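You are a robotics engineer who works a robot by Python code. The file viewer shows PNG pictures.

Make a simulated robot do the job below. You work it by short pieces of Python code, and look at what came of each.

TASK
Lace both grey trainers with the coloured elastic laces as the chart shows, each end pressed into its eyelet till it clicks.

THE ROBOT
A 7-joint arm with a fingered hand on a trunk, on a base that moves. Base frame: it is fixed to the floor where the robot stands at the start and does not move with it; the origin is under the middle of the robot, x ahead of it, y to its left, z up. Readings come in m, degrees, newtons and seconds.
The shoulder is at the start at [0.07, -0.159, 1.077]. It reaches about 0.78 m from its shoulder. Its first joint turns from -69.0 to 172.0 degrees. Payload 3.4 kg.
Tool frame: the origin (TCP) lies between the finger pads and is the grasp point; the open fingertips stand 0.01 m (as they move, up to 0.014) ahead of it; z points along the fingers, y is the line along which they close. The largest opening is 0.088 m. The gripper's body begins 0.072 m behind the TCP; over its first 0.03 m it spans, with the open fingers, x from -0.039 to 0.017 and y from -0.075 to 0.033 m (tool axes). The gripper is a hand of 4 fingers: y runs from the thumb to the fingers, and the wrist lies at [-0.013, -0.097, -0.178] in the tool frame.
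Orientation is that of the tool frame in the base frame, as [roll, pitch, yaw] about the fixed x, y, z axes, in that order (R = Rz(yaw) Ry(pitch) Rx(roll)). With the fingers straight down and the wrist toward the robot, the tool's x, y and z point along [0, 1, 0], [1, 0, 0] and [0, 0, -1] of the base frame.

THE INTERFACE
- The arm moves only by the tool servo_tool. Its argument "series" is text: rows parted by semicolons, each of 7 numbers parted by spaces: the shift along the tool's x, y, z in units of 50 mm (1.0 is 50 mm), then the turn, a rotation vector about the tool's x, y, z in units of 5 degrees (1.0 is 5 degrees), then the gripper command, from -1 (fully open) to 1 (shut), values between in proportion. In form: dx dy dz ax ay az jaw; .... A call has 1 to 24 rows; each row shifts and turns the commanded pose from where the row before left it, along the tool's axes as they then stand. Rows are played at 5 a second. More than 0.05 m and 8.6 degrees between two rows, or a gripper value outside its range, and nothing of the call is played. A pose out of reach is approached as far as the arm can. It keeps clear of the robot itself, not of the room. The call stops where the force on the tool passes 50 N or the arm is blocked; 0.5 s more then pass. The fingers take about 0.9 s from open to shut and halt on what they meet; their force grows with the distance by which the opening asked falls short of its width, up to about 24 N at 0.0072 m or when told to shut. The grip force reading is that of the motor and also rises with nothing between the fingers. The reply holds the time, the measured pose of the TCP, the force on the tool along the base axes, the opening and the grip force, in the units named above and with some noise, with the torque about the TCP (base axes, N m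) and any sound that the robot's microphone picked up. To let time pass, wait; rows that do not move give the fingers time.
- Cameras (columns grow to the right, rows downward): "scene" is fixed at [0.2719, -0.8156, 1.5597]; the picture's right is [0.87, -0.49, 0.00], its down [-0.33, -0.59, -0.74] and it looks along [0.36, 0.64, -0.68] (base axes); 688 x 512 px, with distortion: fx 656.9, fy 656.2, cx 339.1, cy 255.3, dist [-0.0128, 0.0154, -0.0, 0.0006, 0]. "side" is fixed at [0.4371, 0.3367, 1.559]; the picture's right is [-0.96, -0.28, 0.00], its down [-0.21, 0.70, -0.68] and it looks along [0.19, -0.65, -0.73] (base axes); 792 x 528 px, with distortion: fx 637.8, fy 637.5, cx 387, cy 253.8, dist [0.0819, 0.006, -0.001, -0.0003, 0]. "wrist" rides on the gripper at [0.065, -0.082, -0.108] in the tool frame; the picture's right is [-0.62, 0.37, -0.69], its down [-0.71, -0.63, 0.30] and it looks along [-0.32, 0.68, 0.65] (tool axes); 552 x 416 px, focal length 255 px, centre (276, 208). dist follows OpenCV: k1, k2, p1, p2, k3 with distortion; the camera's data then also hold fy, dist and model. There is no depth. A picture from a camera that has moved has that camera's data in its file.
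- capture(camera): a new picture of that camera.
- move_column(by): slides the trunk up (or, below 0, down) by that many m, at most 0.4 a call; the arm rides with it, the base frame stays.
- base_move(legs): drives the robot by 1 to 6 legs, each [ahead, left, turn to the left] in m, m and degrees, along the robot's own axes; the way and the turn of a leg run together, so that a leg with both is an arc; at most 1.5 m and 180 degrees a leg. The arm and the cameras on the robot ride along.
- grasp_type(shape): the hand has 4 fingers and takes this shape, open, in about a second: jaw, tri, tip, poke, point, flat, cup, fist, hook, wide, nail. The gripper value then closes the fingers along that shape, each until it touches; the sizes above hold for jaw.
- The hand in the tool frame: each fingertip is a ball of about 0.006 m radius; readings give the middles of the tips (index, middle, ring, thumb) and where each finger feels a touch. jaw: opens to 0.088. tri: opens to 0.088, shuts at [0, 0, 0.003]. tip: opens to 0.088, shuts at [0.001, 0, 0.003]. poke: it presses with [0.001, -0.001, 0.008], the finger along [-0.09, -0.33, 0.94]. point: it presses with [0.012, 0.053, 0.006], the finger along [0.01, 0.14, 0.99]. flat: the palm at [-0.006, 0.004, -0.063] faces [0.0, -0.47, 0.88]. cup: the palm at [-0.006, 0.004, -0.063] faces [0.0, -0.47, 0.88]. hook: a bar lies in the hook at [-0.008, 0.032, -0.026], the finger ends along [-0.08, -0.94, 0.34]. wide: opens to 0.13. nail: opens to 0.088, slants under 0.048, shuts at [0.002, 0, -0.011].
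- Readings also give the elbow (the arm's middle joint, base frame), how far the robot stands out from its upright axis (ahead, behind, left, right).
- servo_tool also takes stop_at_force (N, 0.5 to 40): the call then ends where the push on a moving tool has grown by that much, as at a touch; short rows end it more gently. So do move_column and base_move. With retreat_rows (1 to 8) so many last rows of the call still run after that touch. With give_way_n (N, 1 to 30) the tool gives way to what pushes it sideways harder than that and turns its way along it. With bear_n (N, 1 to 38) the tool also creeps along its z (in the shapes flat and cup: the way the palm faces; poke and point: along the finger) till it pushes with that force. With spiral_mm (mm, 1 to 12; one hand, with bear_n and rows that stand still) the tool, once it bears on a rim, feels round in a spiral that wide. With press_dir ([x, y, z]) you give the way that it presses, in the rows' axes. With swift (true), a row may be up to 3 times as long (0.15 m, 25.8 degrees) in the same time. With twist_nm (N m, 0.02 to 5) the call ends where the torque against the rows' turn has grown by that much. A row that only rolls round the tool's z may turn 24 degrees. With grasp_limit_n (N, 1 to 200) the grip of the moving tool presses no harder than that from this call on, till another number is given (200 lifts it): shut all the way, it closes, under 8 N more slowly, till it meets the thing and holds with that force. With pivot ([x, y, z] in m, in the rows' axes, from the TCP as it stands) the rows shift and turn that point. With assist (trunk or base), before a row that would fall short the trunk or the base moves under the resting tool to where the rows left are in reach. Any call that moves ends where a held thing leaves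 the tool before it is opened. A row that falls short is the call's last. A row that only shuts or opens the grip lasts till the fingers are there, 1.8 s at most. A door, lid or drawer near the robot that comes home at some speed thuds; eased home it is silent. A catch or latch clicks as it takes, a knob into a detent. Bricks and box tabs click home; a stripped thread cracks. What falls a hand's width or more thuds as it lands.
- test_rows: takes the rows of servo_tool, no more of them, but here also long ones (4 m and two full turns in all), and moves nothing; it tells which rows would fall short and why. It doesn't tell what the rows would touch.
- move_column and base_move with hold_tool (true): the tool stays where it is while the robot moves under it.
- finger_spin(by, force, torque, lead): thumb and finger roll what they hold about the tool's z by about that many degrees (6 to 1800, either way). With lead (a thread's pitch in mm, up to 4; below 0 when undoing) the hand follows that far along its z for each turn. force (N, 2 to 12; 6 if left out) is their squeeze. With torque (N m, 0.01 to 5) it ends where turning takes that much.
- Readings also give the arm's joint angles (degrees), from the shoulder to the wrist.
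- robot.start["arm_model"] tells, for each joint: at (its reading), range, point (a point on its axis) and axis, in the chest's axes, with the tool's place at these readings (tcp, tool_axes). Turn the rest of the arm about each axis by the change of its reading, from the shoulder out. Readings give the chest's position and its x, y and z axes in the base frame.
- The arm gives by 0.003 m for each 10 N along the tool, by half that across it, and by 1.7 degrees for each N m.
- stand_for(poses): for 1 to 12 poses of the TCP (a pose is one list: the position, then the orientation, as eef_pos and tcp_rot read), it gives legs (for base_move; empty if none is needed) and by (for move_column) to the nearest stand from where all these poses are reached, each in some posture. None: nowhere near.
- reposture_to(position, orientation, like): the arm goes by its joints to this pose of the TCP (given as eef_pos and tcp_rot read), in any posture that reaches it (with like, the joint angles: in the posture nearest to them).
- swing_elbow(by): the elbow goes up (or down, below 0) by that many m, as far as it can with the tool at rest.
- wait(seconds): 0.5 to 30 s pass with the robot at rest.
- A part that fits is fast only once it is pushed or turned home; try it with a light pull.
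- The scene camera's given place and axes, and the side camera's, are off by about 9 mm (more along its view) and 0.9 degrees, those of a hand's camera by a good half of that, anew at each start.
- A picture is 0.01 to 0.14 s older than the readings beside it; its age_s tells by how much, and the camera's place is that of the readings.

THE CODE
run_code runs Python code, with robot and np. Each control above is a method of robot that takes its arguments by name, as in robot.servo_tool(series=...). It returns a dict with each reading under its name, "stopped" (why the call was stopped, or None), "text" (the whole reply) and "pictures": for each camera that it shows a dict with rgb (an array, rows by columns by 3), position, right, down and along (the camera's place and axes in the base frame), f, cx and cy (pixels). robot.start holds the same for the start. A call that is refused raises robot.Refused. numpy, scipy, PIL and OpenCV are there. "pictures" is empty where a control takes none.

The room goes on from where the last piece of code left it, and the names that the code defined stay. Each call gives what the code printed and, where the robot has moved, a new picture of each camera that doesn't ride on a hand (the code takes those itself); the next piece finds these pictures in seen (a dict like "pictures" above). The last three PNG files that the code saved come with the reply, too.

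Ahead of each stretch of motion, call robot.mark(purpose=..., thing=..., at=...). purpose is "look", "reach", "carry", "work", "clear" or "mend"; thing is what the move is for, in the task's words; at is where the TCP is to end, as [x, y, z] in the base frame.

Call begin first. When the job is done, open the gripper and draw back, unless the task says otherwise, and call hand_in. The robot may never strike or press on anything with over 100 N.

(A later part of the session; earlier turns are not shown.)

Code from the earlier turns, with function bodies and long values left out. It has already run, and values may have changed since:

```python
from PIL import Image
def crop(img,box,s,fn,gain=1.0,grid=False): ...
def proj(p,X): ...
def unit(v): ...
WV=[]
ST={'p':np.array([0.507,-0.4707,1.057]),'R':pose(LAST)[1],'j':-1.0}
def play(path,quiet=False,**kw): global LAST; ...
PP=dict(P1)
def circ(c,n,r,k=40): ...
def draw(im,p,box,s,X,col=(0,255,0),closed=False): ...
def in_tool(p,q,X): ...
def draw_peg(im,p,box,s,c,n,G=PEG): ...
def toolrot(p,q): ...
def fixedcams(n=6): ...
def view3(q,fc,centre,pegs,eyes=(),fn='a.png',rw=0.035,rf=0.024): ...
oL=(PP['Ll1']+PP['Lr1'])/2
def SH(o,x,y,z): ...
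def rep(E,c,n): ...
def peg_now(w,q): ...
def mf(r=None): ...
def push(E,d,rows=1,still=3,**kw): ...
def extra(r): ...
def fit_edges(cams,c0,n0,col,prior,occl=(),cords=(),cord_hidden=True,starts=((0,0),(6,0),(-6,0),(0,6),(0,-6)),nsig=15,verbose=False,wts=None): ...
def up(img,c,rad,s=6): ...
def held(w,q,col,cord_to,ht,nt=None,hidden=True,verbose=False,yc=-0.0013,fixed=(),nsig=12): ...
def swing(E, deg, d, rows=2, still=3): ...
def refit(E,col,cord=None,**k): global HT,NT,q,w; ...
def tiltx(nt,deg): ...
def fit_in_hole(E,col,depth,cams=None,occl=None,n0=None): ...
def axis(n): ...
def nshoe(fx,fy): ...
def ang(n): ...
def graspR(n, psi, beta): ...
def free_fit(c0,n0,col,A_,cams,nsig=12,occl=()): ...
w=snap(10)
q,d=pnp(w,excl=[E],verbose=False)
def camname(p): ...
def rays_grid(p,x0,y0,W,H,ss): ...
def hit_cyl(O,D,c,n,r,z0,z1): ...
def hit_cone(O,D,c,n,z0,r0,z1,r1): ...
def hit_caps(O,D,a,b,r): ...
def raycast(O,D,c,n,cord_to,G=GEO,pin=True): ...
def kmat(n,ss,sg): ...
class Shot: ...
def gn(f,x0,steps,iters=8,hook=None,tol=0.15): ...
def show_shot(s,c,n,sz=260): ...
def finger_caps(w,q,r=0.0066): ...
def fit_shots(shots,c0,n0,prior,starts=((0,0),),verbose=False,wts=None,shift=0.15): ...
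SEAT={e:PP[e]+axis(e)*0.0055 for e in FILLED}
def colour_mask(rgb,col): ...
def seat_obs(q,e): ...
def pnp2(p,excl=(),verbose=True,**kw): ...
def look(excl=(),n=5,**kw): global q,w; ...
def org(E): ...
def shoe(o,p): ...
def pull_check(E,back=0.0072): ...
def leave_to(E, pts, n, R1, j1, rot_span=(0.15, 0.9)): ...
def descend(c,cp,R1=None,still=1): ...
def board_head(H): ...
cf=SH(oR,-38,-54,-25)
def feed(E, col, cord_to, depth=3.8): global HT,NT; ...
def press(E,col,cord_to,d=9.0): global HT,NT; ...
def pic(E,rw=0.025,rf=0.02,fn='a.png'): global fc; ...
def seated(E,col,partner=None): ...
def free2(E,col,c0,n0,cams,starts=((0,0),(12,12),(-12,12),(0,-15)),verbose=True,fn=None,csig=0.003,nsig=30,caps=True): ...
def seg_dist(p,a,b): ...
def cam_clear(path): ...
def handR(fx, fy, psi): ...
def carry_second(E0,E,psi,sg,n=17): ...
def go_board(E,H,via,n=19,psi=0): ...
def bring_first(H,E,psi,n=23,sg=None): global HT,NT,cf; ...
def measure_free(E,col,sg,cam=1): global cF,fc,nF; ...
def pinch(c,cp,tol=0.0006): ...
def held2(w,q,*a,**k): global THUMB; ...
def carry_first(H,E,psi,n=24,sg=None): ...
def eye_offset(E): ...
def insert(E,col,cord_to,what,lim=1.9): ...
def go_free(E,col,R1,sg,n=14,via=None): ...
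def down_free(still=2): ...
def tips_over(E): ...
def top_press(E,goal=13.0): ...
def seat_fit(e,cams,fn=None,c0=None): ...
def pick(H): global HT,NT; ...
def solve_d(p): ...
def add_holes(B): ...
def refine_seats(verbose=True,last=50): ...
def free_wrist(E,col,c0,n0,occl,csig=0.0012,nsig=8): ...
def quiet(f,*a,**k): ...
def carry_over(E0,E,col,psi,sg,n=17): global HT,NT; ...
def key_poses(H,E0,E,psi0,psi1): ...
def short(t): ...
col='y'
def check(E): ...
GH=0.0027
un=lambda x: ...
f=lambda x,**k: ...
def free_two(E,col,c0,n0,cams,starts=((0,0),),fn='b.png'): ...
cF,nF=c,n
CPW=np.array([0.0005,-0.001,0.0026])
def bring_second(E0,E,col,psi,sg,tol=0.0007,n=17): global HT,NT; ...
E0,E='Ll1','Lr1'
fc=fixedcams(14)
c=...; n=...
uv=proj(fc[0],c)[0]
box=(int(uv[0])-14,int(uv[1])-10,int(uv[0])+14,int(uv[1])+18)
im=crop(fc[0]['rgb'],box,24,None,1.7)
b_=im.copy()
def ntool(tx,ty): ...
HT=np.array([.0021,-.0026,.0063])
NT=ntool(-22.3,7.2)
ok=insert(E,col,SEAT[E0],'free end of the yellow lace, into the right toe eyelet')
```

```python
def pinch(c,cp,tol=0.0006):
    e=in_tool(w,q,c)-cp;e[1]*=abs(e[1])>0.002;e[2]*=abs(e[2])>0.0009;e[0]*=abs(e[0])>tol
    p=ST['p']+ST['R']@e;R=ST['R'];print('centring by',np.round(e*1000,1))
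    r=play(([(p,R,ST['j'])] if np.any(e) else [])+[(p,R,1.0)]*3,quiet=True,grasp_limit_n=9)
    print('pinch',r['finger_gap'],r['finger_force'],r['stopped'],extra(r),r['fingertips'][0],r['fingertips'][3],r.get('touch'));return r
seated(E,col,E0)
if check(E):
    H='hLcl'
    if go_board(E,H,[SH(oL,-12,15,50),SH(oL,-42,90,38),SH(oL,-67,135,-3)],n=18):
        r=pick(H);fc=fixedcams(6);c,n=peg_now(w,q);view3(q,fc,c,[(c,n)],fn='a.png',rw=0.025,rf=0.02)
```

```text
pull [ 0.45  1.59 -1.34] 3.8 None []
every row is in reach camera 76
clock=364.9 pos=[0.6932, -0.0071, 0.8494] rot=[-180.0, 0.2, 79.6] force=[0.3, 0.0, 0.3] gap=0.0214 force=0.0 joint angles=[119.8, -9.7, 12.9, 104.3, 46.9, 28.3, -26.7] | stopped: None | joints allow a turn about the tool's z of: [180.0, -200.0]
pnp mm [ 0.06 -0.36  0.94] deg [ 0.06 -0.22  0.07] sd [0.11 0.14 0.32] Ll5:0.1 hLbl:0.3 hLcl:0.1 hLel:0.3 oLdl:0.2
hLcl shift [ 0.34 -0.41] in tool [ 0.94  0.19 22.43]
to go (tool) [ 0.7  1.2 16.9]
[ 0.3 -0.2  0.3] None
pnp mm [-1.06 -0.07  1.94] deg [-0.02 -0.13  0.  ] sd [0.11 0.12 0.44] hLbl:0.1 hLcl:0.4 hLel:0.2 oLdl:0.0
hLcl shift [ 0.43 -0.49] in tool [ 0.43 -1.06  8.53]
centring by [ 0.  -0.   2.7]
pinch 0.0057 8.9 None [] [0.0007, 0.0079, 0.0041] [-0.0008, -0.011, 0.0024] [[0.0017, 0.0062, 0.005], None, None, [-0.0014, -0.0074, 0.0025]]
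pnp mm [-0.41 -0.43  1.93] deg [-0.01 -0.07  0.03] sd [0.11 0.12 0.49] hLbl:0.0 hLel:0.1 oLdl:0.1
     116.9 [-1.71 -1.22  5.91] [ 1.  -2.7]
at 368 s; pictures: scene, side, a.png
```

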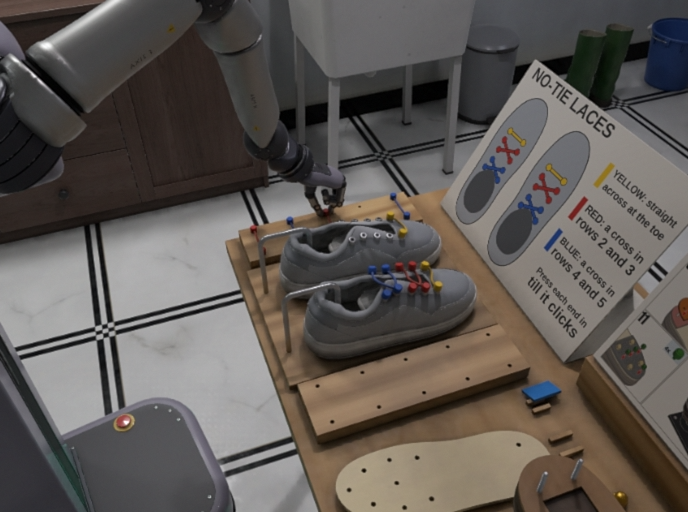

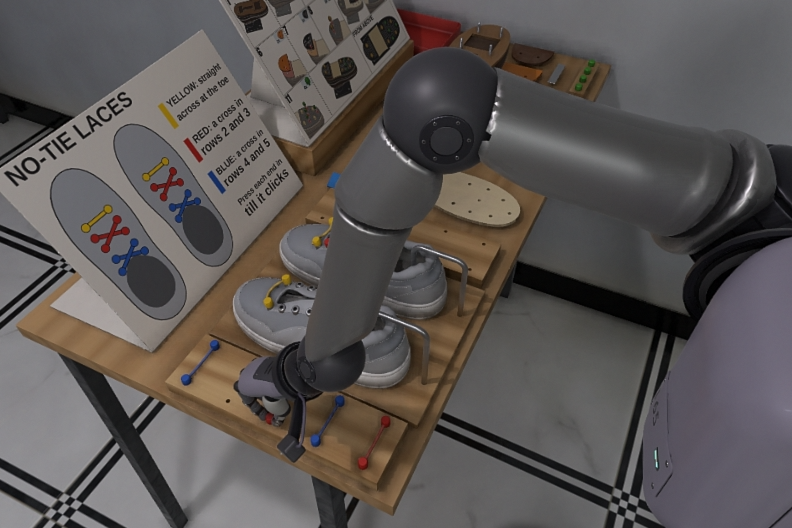

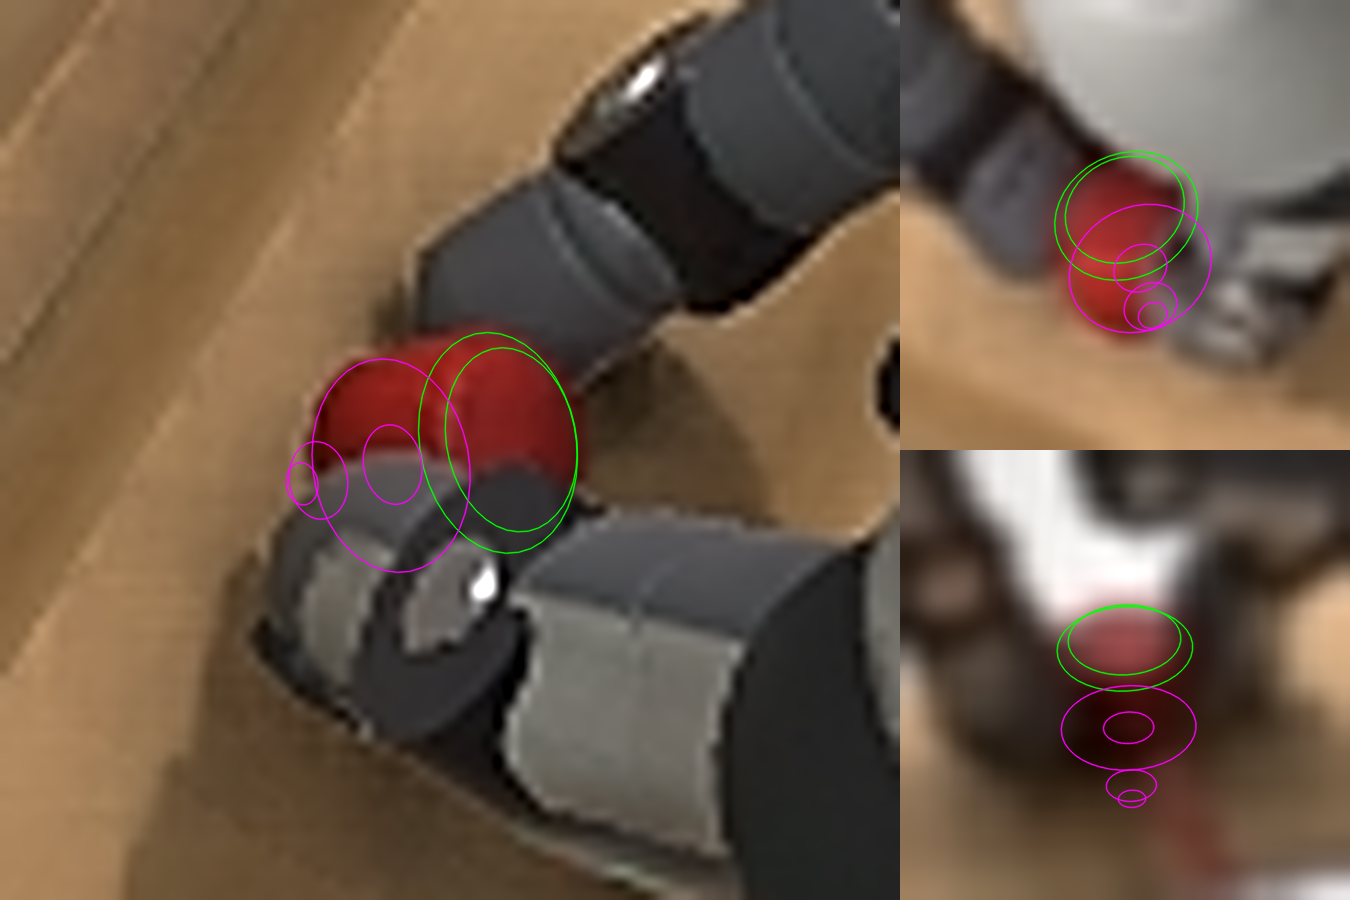

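```python
E='Ll3';col='r'
ok=bring_first(H,E,-42,n=20);add_holes('L')
dE=eye_offset(E)
fc=fixedcams(6);c,n=peg_now(w,q);view3(q,fc,(c+cf)/2,[(c,n)],eyes=[E],fn='a.png',rw=0.055,rf=0.05)
```

```text
every row is in reach camera 166
clock=372.3 pos=[0.708, -0.1254, 0.9168] rot=[174.1, 16.1, 36.8] force=[1.0, -1.2, 0.0] gap=0.0066 force=4.2 joint angles=[122.8, -6.4, 11.8, 91.2, 106.8, 54.3, -64.0] | stopped: None | touch: [[0.0, 0.0047, 0.0041], -, -, [-0.0013, -0.007, 0.0029]] / joints allow a turn about the tool's z of: [80.0, -60.0]
[] [0.0007, 0.0079, 0.0041] [0.0002, -0.0123, 0.0016]
pnp mm [0.68 0.43 0.58] deg [ 0.07  0.09 -0.04] sd [0.12 0.14 0.38] Ll2:0.3 Ll4:0.2 Ll5:0.4 hLer:0.4 oLdr:0.1 sLl1:0.2 sLr1:0.1
     115.4 [-1.   -1.91  4.71] [0.3 4.4]
     116.0 [-1.01 -1.86  4.74] [0.4 4.1]
     116.7 [-1.01 -1.93  4.69] [0.9 4.8]
Ll3 tip (eyelet axes) [-1.79  1.74  7.18] tilt [ 3.3 -2.2] centre [-1.1  1.2 20.1]
Ll3 not seen whole
at 374 s; pictures: scene, side, b.png, a.png
```

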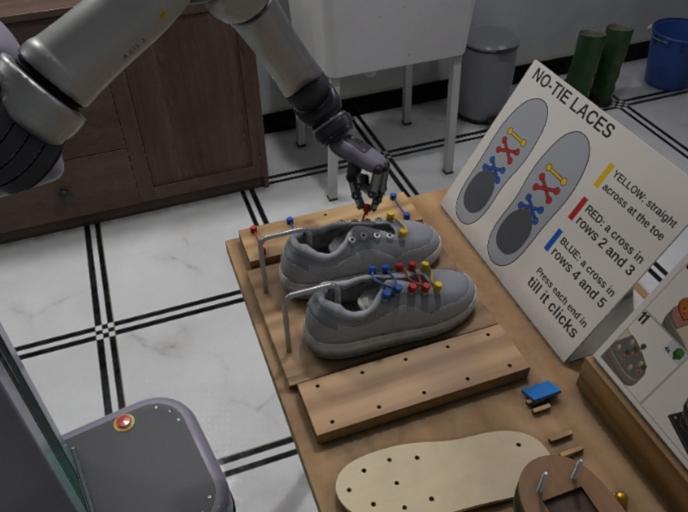

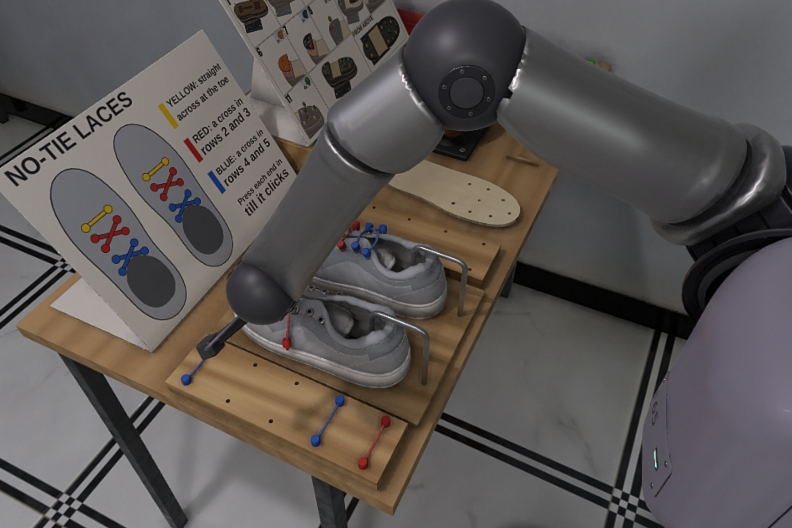

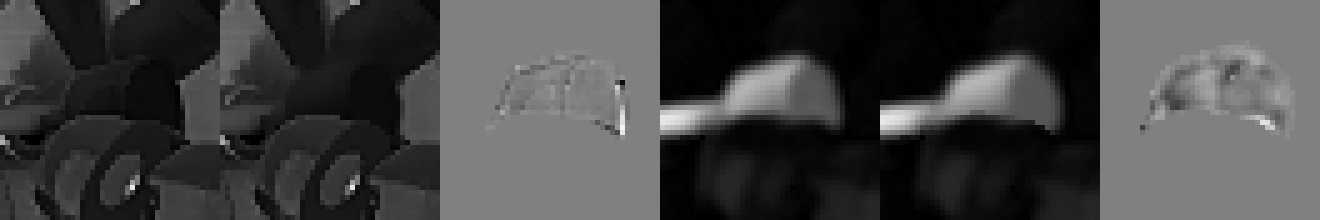

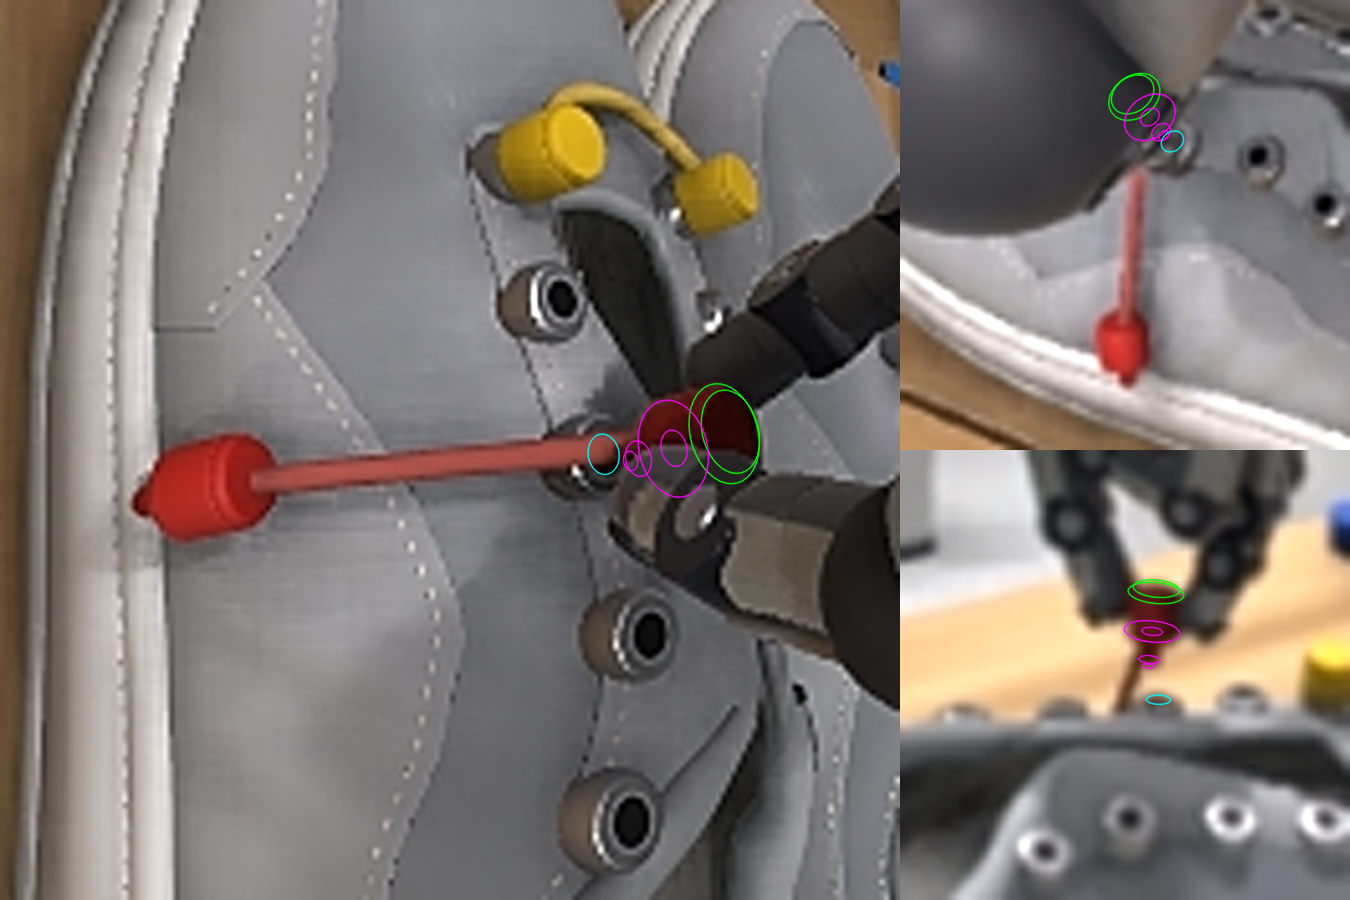

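```python
ok=insert(E,col,cf,'red lace end, into the left eyelet of row 3');print(ok)
if ok:
    seated(E,col);print(check(E));measure_free(E,col,1,cam=0)
else: pic(E)
```

```text
Ll3 tip (eyelet axes) [-0.18 -0.3   1.98] tilt [ 0.2 -0.4] centre [-0.1 -0.4 15. ]
F [-0.71  0.78  4.27] 9.2 0.0067 None [] [0.0012, 0.007, 0.0028] [0.0001, -0.0111, 0.0024]
     107.7 [-1.95 -1.77  4.46] [4.4 5.7]
Ll3 tip (eyelet axes) [-0.31 -1.1  -2.84] tilt [3.8 1.8] centre [ 0.5 -0.7 10.1]
offset from the pinch line -2.45
CHECK THE PINCH
False
at 379 s; pictures: scene, side, a.png
```

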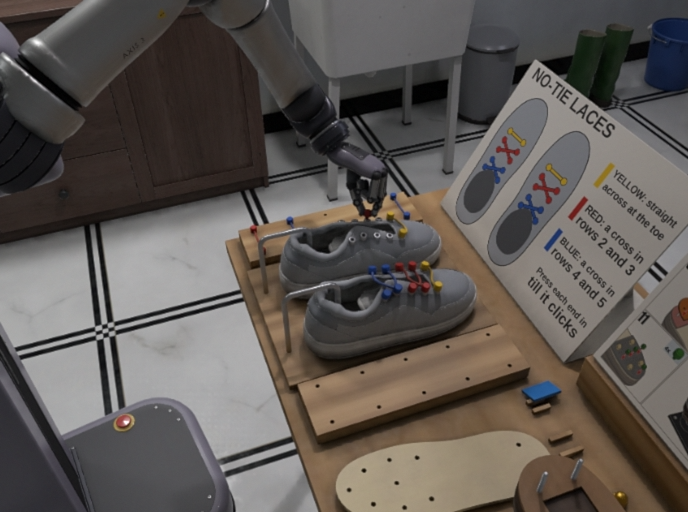

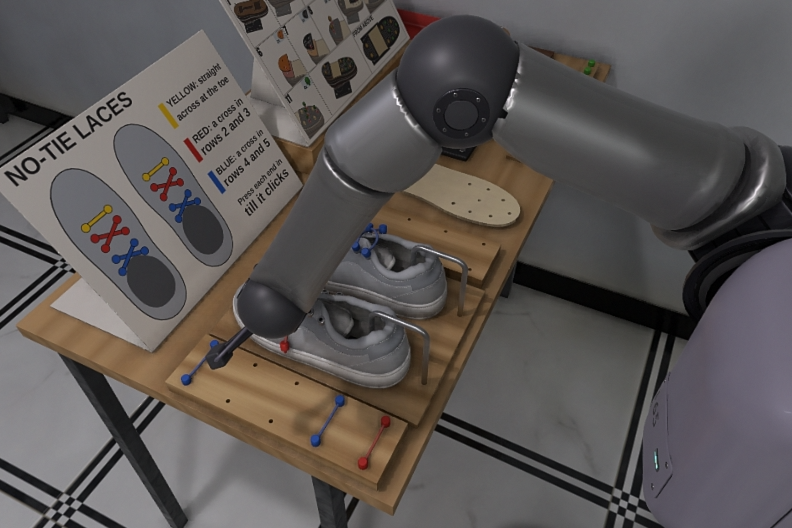

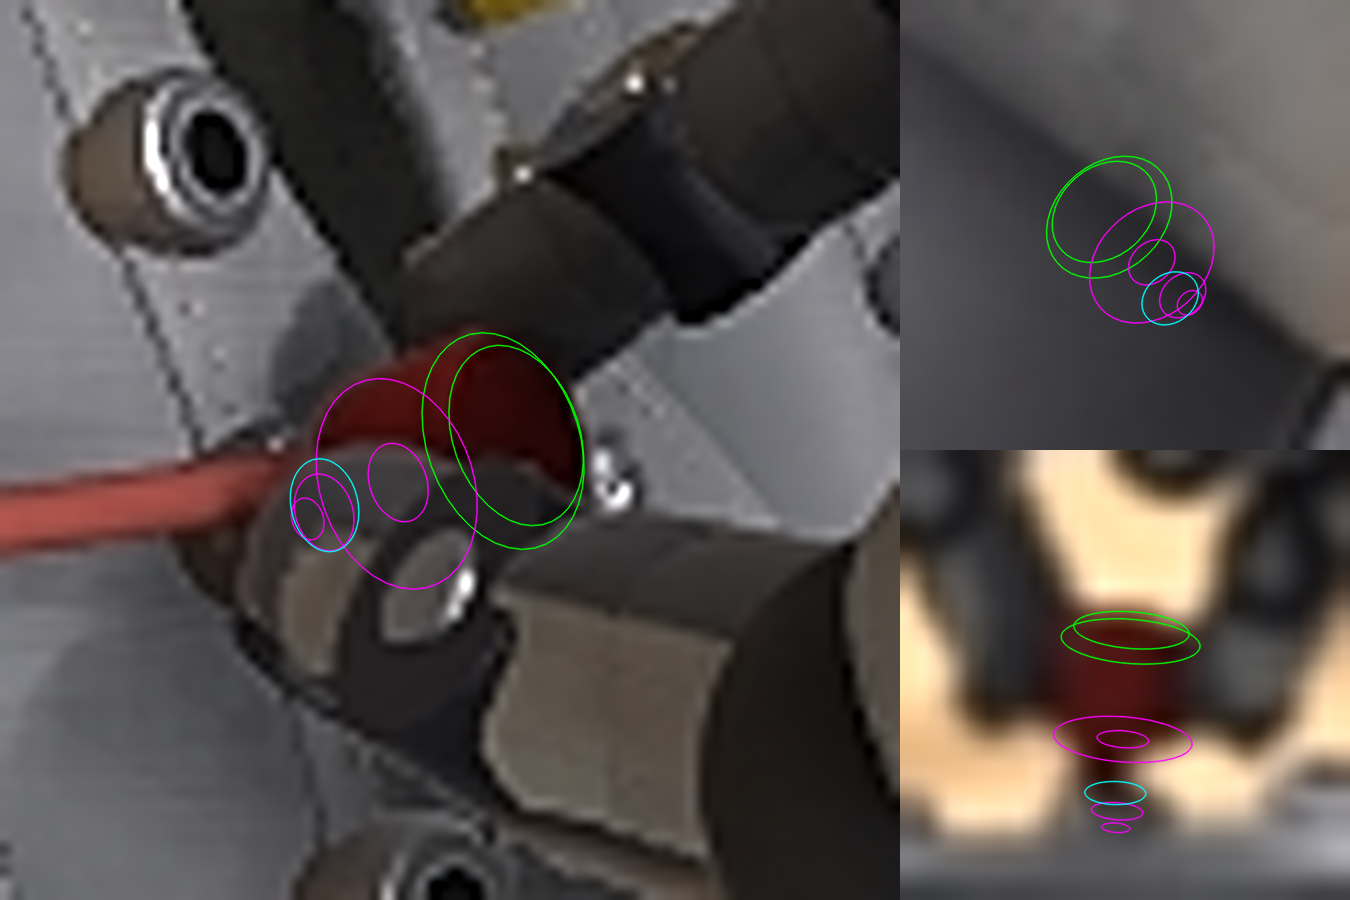

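```python
r=push(E,[-0.4,0.3,-2.4],rows=1,still=2,grasp_limit_n=6);print(r['fingertips'][0],r['fingertips'][3])
look(excl=[E],n=5,verbose=False);c,n,HT,NT=held2(w,q,col,cf,HT,NT,starts=((0,0),),xsig=8,ysig=5);rep(E,c,n);pic(E)
```

```text
push [-0.4  0.3 -2.4] F [0.42 0.57 6.05] grip 5.7 0.0072 None ['touch: [[0.0004, 0.004, 0.0034], -, -, [-0.0001, -0.0078, 0.0027]]']
[0.0012, 0.007, 0.0028] [-0.0008, -0.0124, 0.0021]
     155.4 [-1.59 -2.08  3.43] [2.7 5.9]
Ll3 tip (eyelet axes) [-0.38  0.01 -3.43] tilt [2.8 0.6] centre [0.3 0.1 9.6]
at 380 s; pictures: scene, side, a.png
```

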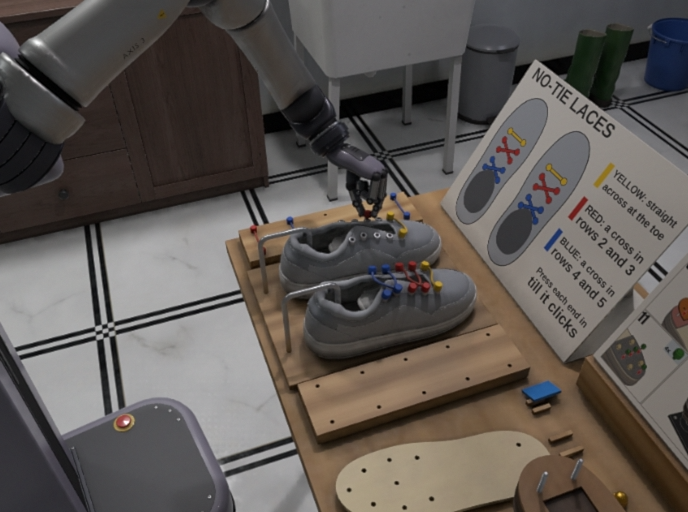

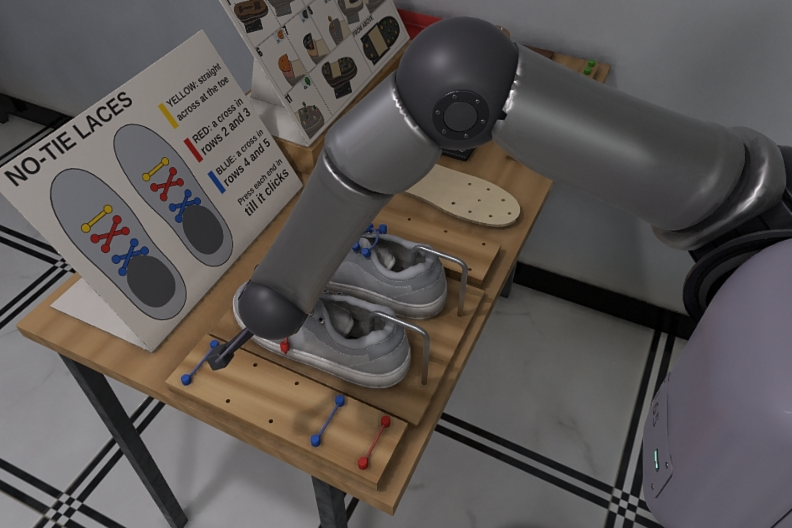

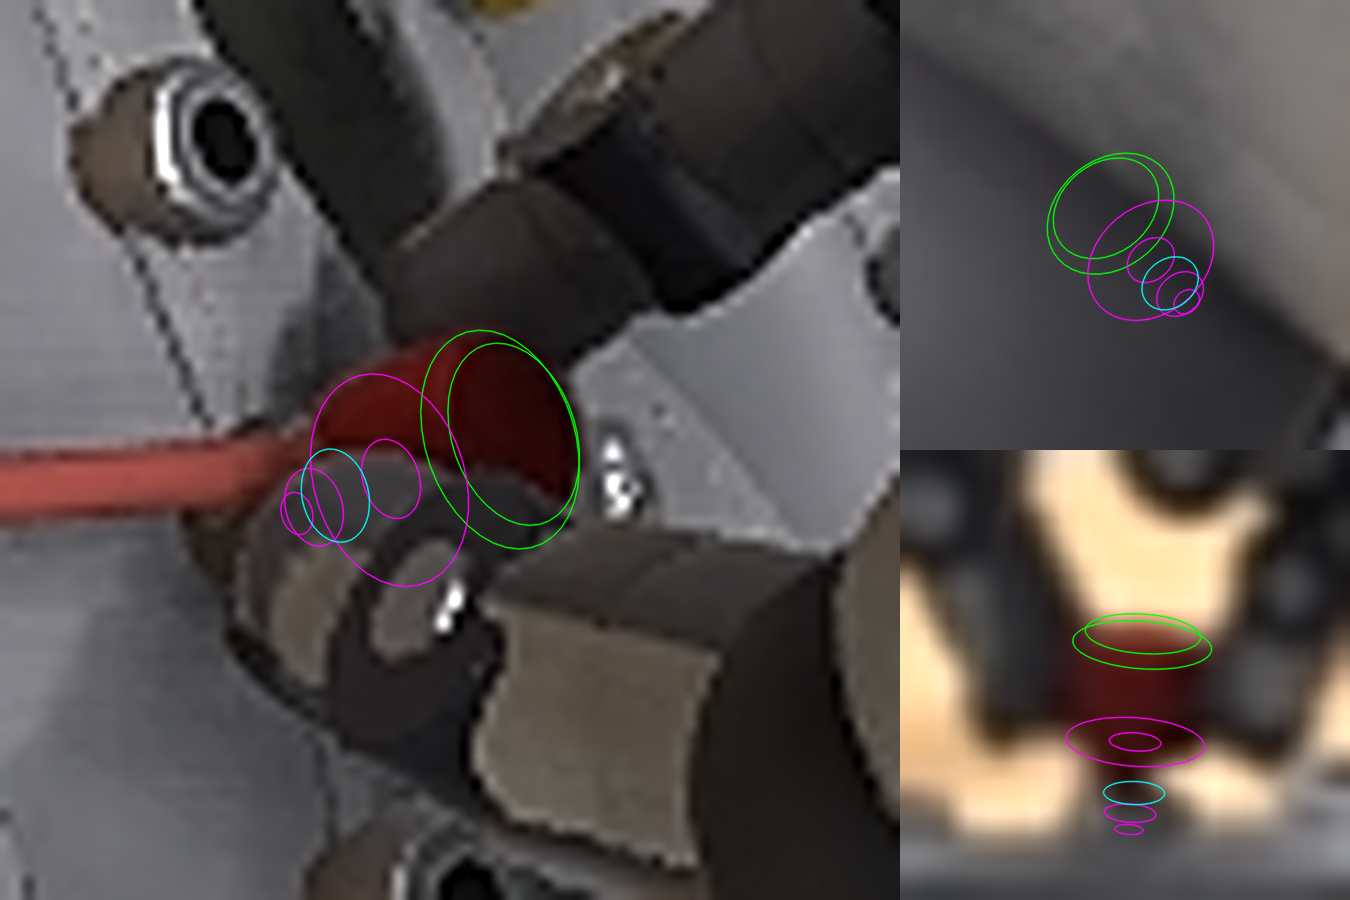

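```python
r=push(E,[0,0,-3.2],rows=2,still=2,grasp_limit_n=7.5);print(r['fingertips'][0],r['fingertips'][3]);ok=any('snap' in l for l in extra(r))
look(excl=[E],n=5,verbose=False);c,n,HT,NT=held2(w,q,col,cf,HT,NT,starts=((0,0),),xsig=8,ysig=5);rep(E,c,n)
if not ok and HT[0]>-0.0024 and mf()@axis(E)<9: ok=press(E,col,cf,3.6)
print(ok);pic(E)
```

```text
push [ 0.   0.  -3.2] F [ 0.58 -0.28  6.58] grip 7.7 0.0069 None ['touch: [[0.0011, 0.0038, 0.0027], -, -, [0.0004, -0.0083, 0.0016]]', 'heard: snap']
[0.0008, 0.0071, 0.0038] [0.0009, -0.0112, 0.002]
     100.6 [-1.66 -1.7   3.34] [2.3 6.5]
Ll3 tip (eyelet axes) [-0.61 -0.12 -6.32] tilt [ 2.7 -0.2] centre [ 0.  -0.2  6.7]
True
at 381 s; pictures: scene, side, a.png
```

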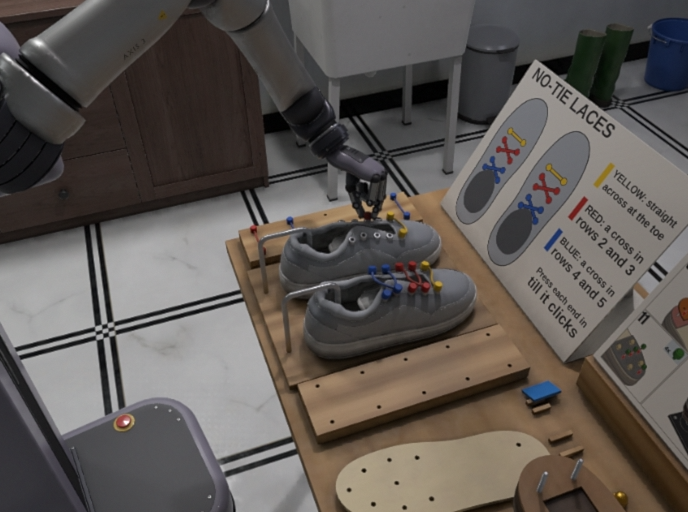

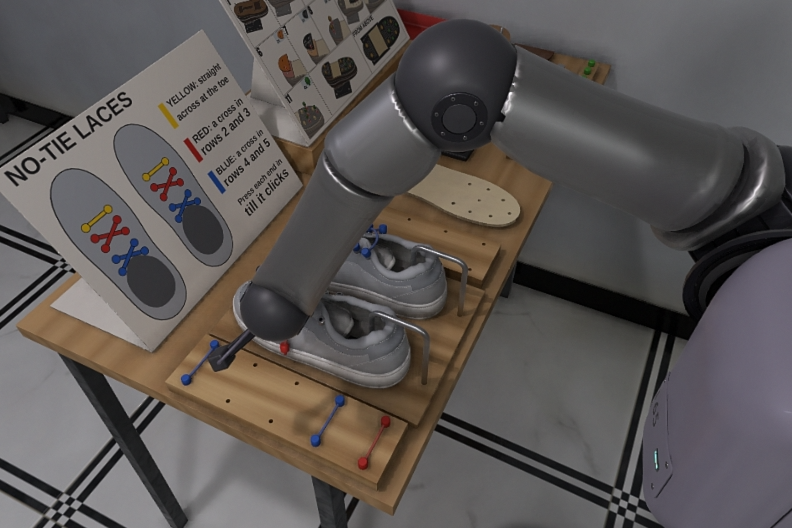

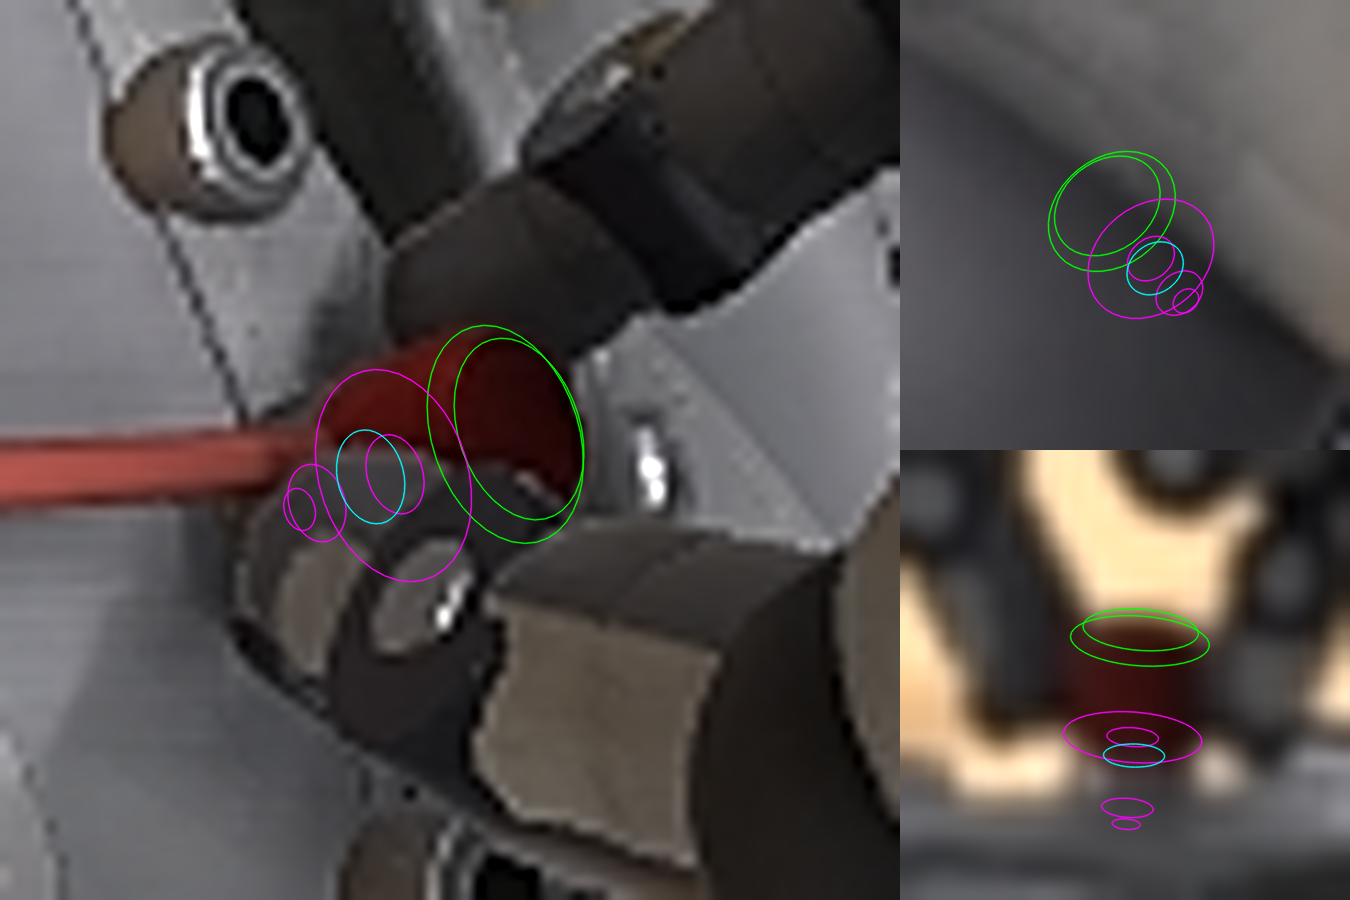

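```python
robot.mark(purpose='work',thing='red lace, first end into left shoe eyelet l3',at=list(PP[E]+axis(E)*0.008))
push(E,[0,0,-2.2],rows=1,still=2)
seated(E,col);print(check(E))
measure_free(E,col,1,cam=0)
```

```text
push [ 0.   0.  -2.2] F [-0.34  0.33  6.43] grip 7.3 0.0069 None ['touch: [[0.0004, 0.0038, 0.0029], -, -, [0.0003, -0.0081, 0.0019]]']
pull [-0.47  1.69 -2.53] 7.4 None []
True
pnp mm [-1.09 -0.83  0.28] deg [ 0.03 -0.1  -0.19] sd [0.09 0.11 0.3 ] Ll2:0.5 Ll4:0.5 Ll5:0.2 hLer:0.6 oLcr:0.3 oLdr:0.3 sLl1:0.3 sLr1:0.1
[-40.1  52.5 -37. ]
     260.9 [-40.   53.1 -35.4] [ 11.2 -19.1] 60.6
     261.4 [-40.   52.9 -35.6] [ 11.5 -19. ] 60.7
     262.3 [-40.   52.5 -36.1] [ 11.6 -19.2] 61.0
     263.4 [-40.   52.6 -35.9] [ 11.2 -19. ] 60.9
     265.9 [-40.   52.3 -36.3] [ 11.2 -19.5] 61.0
at 383 s; pictures: scene, side, b.png, a.png
```

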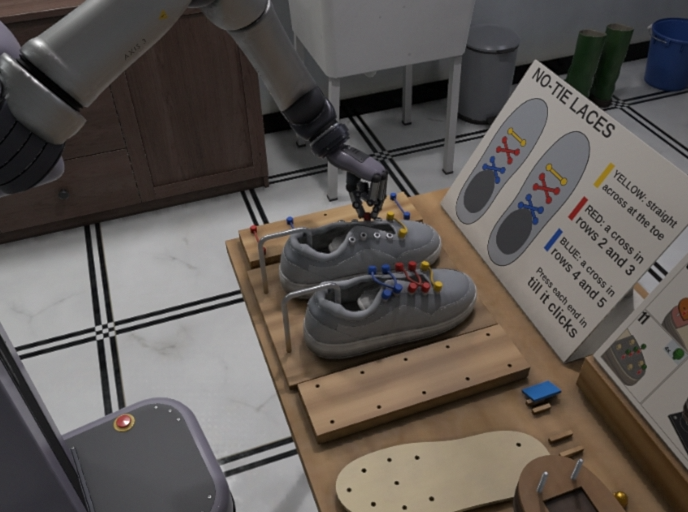

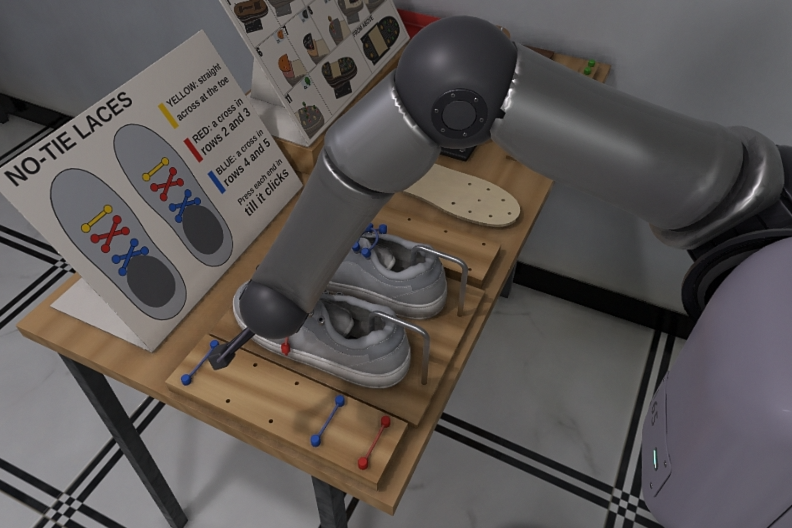

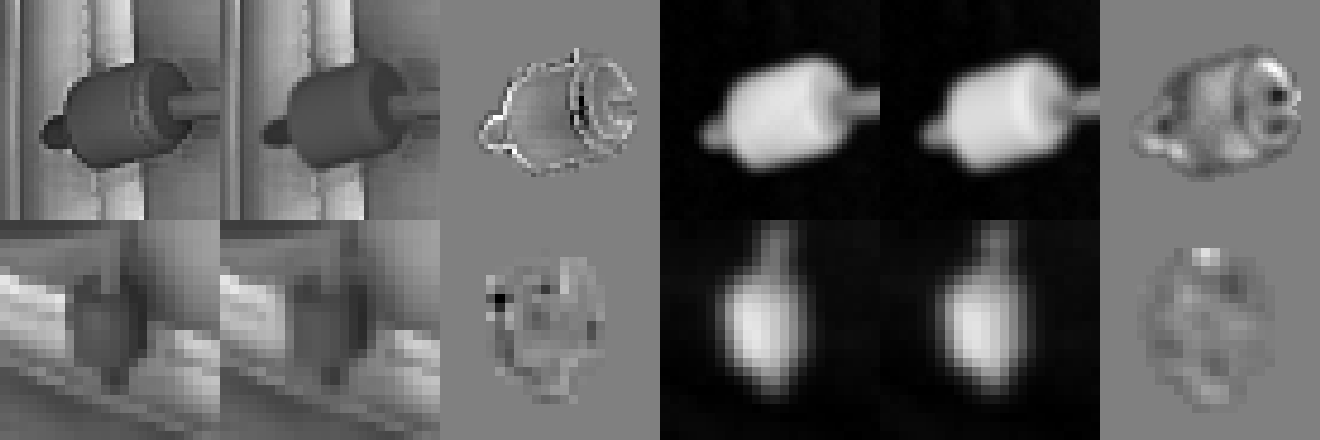

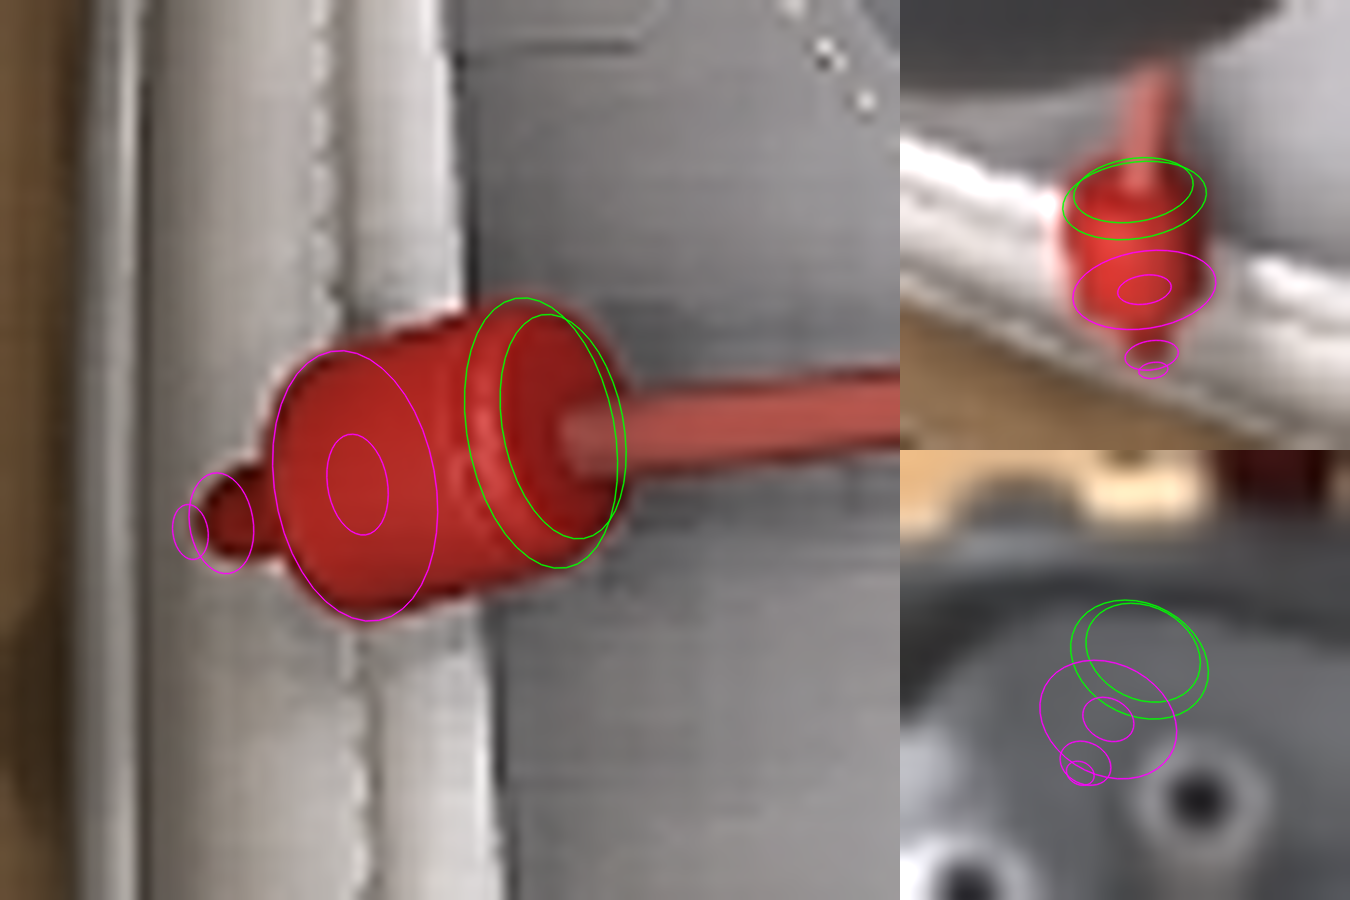

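```python
ok=go_free(E,col,handR(9,20,0),1);print(ok)
if ok:
    qp,_=solve_d(WV[-2]); cF,nF=free_two(E,col,cF,nF,[q,qp])
    print('contact in tool',np.round(in_tool(w,q,cF+GH*nF)*1000,2),'peg in tool',np.round(np.degrees(np.arcsin(toolrot(w,q).T@nF)),1))
    Image.fromarray(w['rgb'].astype(np.uint8)).resize((1104,832)).save('c.png')
```

```text
peg in tool [-38.5   2.1 -51.4]
every row is in reach camera 140
clock=388.1 pos=[0.7123, -0.0954, 0.8639] rot=[-170.8, 19.6, 82.8] force=[-0.8, -0.2, -0.5] gap=0.0203 force=0.0 joint angles=[119.1, -2.1, 11.8, 94.3, 88.2, 32.4, -87.8] | stopped: None | joints allow a turn about the tool's z of: [100.0, -30.0]
pnp mm [-0.68 -0.49  1.43] deg [ 0.11 -0.08 -0.01] sd [0.06 0.08 0.13] Ll4:0.6 Ll5:0.3 hLel:0.5 hLer:0.3 oLcl:0.1 oLcr:0.1 oLdl:0.1 oLdr:0.3 sRl1:0.0 sRl2:0.2 sRr2:0.5
True
     490.1 [-40.1  55.6 -32.2] [ 10.6 -18.6] 59.4
contact in tool [ 2.2   0.65 12.74] peg in tool [-38.    1.9 -52. ]
at 388 s; pictures: scene, side, b.png, c.png
```

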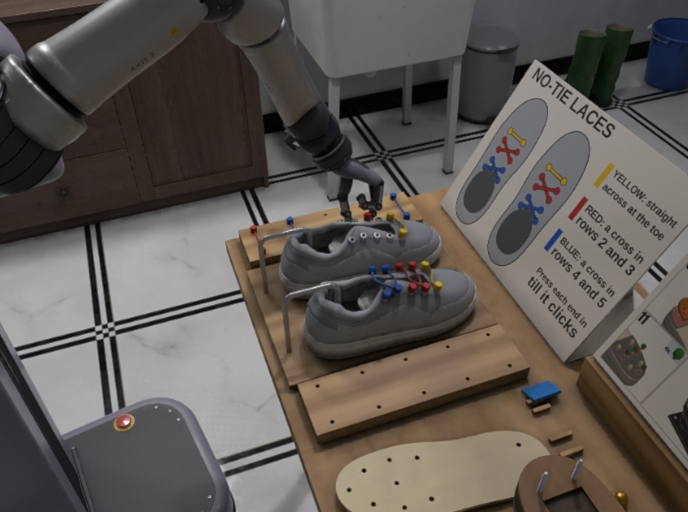

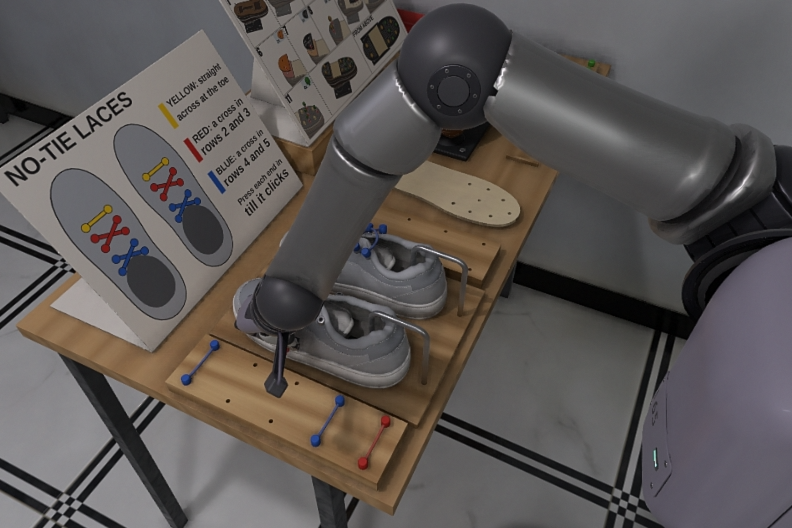

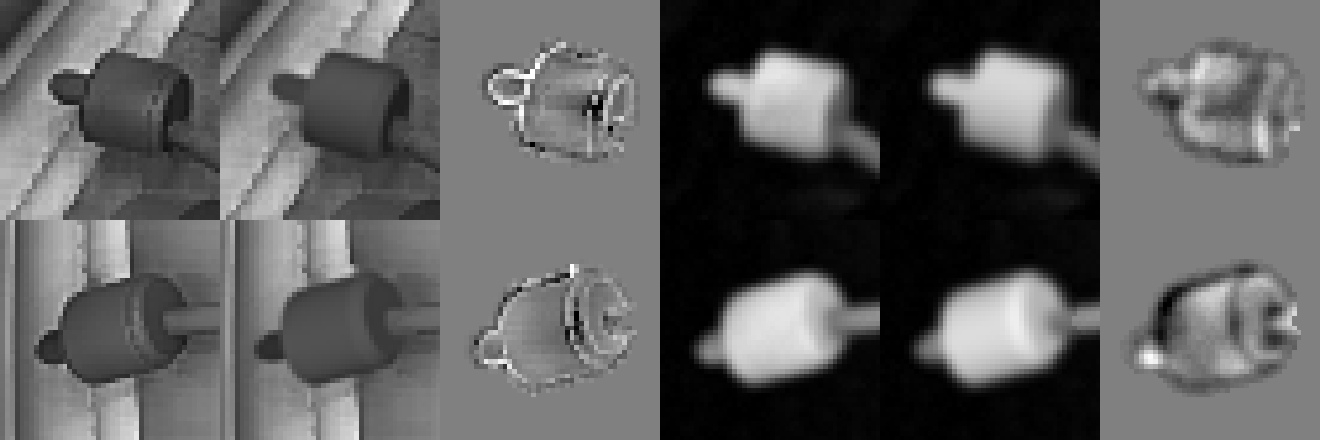

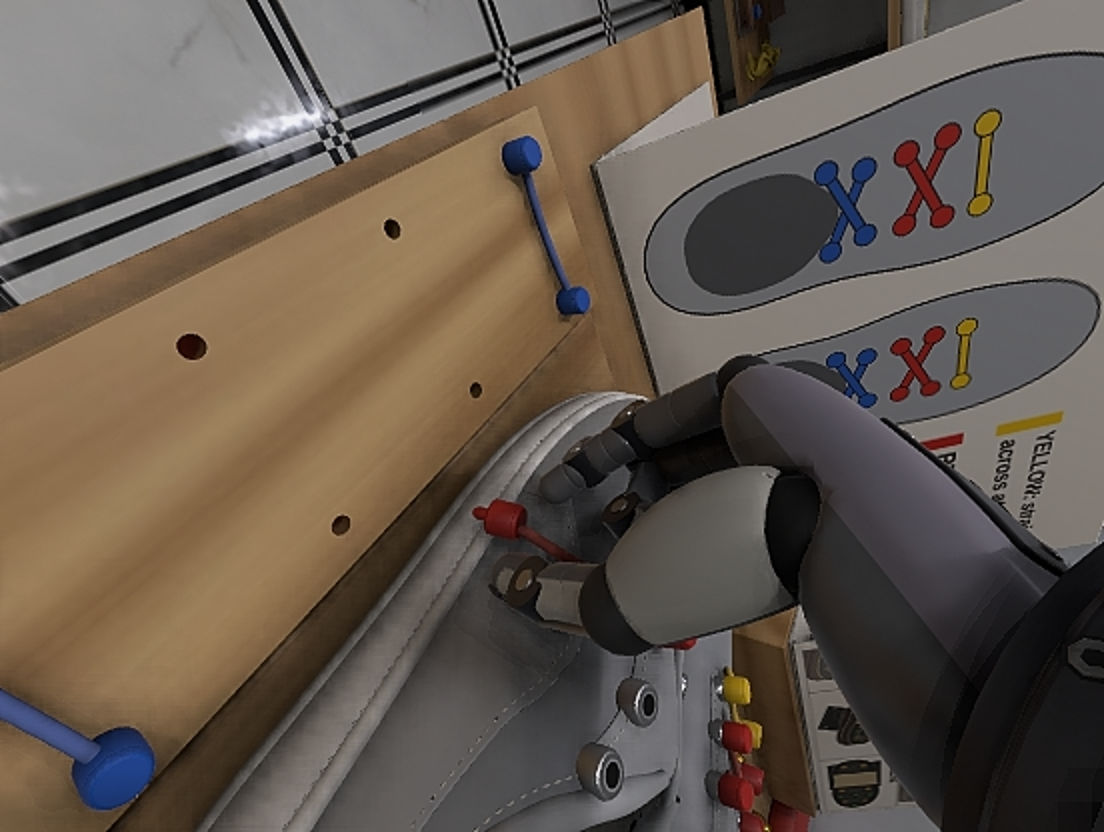

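```python
c1,n1=free_two(E,col,cF,nF,[q],fn='a.png')
c2,n2=free_two(E,col,cF,nF,[qp],fn='a.png')
c3,n3=free_two(E,col,cF,nF,[q,qp,fc[0]],fn='a.png')
for c_ in (cF,c1,c2,c3): print(np.round(in_tool(w,q,c_+GH*nF)*1000,2))
```

```text
     212.4 [-39.9  55.6 -32.5] [ 10.  -18.2] 59.5
     228.4 [-40.1  53.9 -34.3] [ 11.2 -18.7] 60.1
     542.9 [-40.1  55.7 -32.1] [ 10.5 -18.4] 59.3
[ 2.2   0.65 12.74]
[ 2.23  0.86 12.92]
[ 1.25  0.96 15.24]
[ 2.24  0.63 12.62]
at 388 s; pictures: a.png
```

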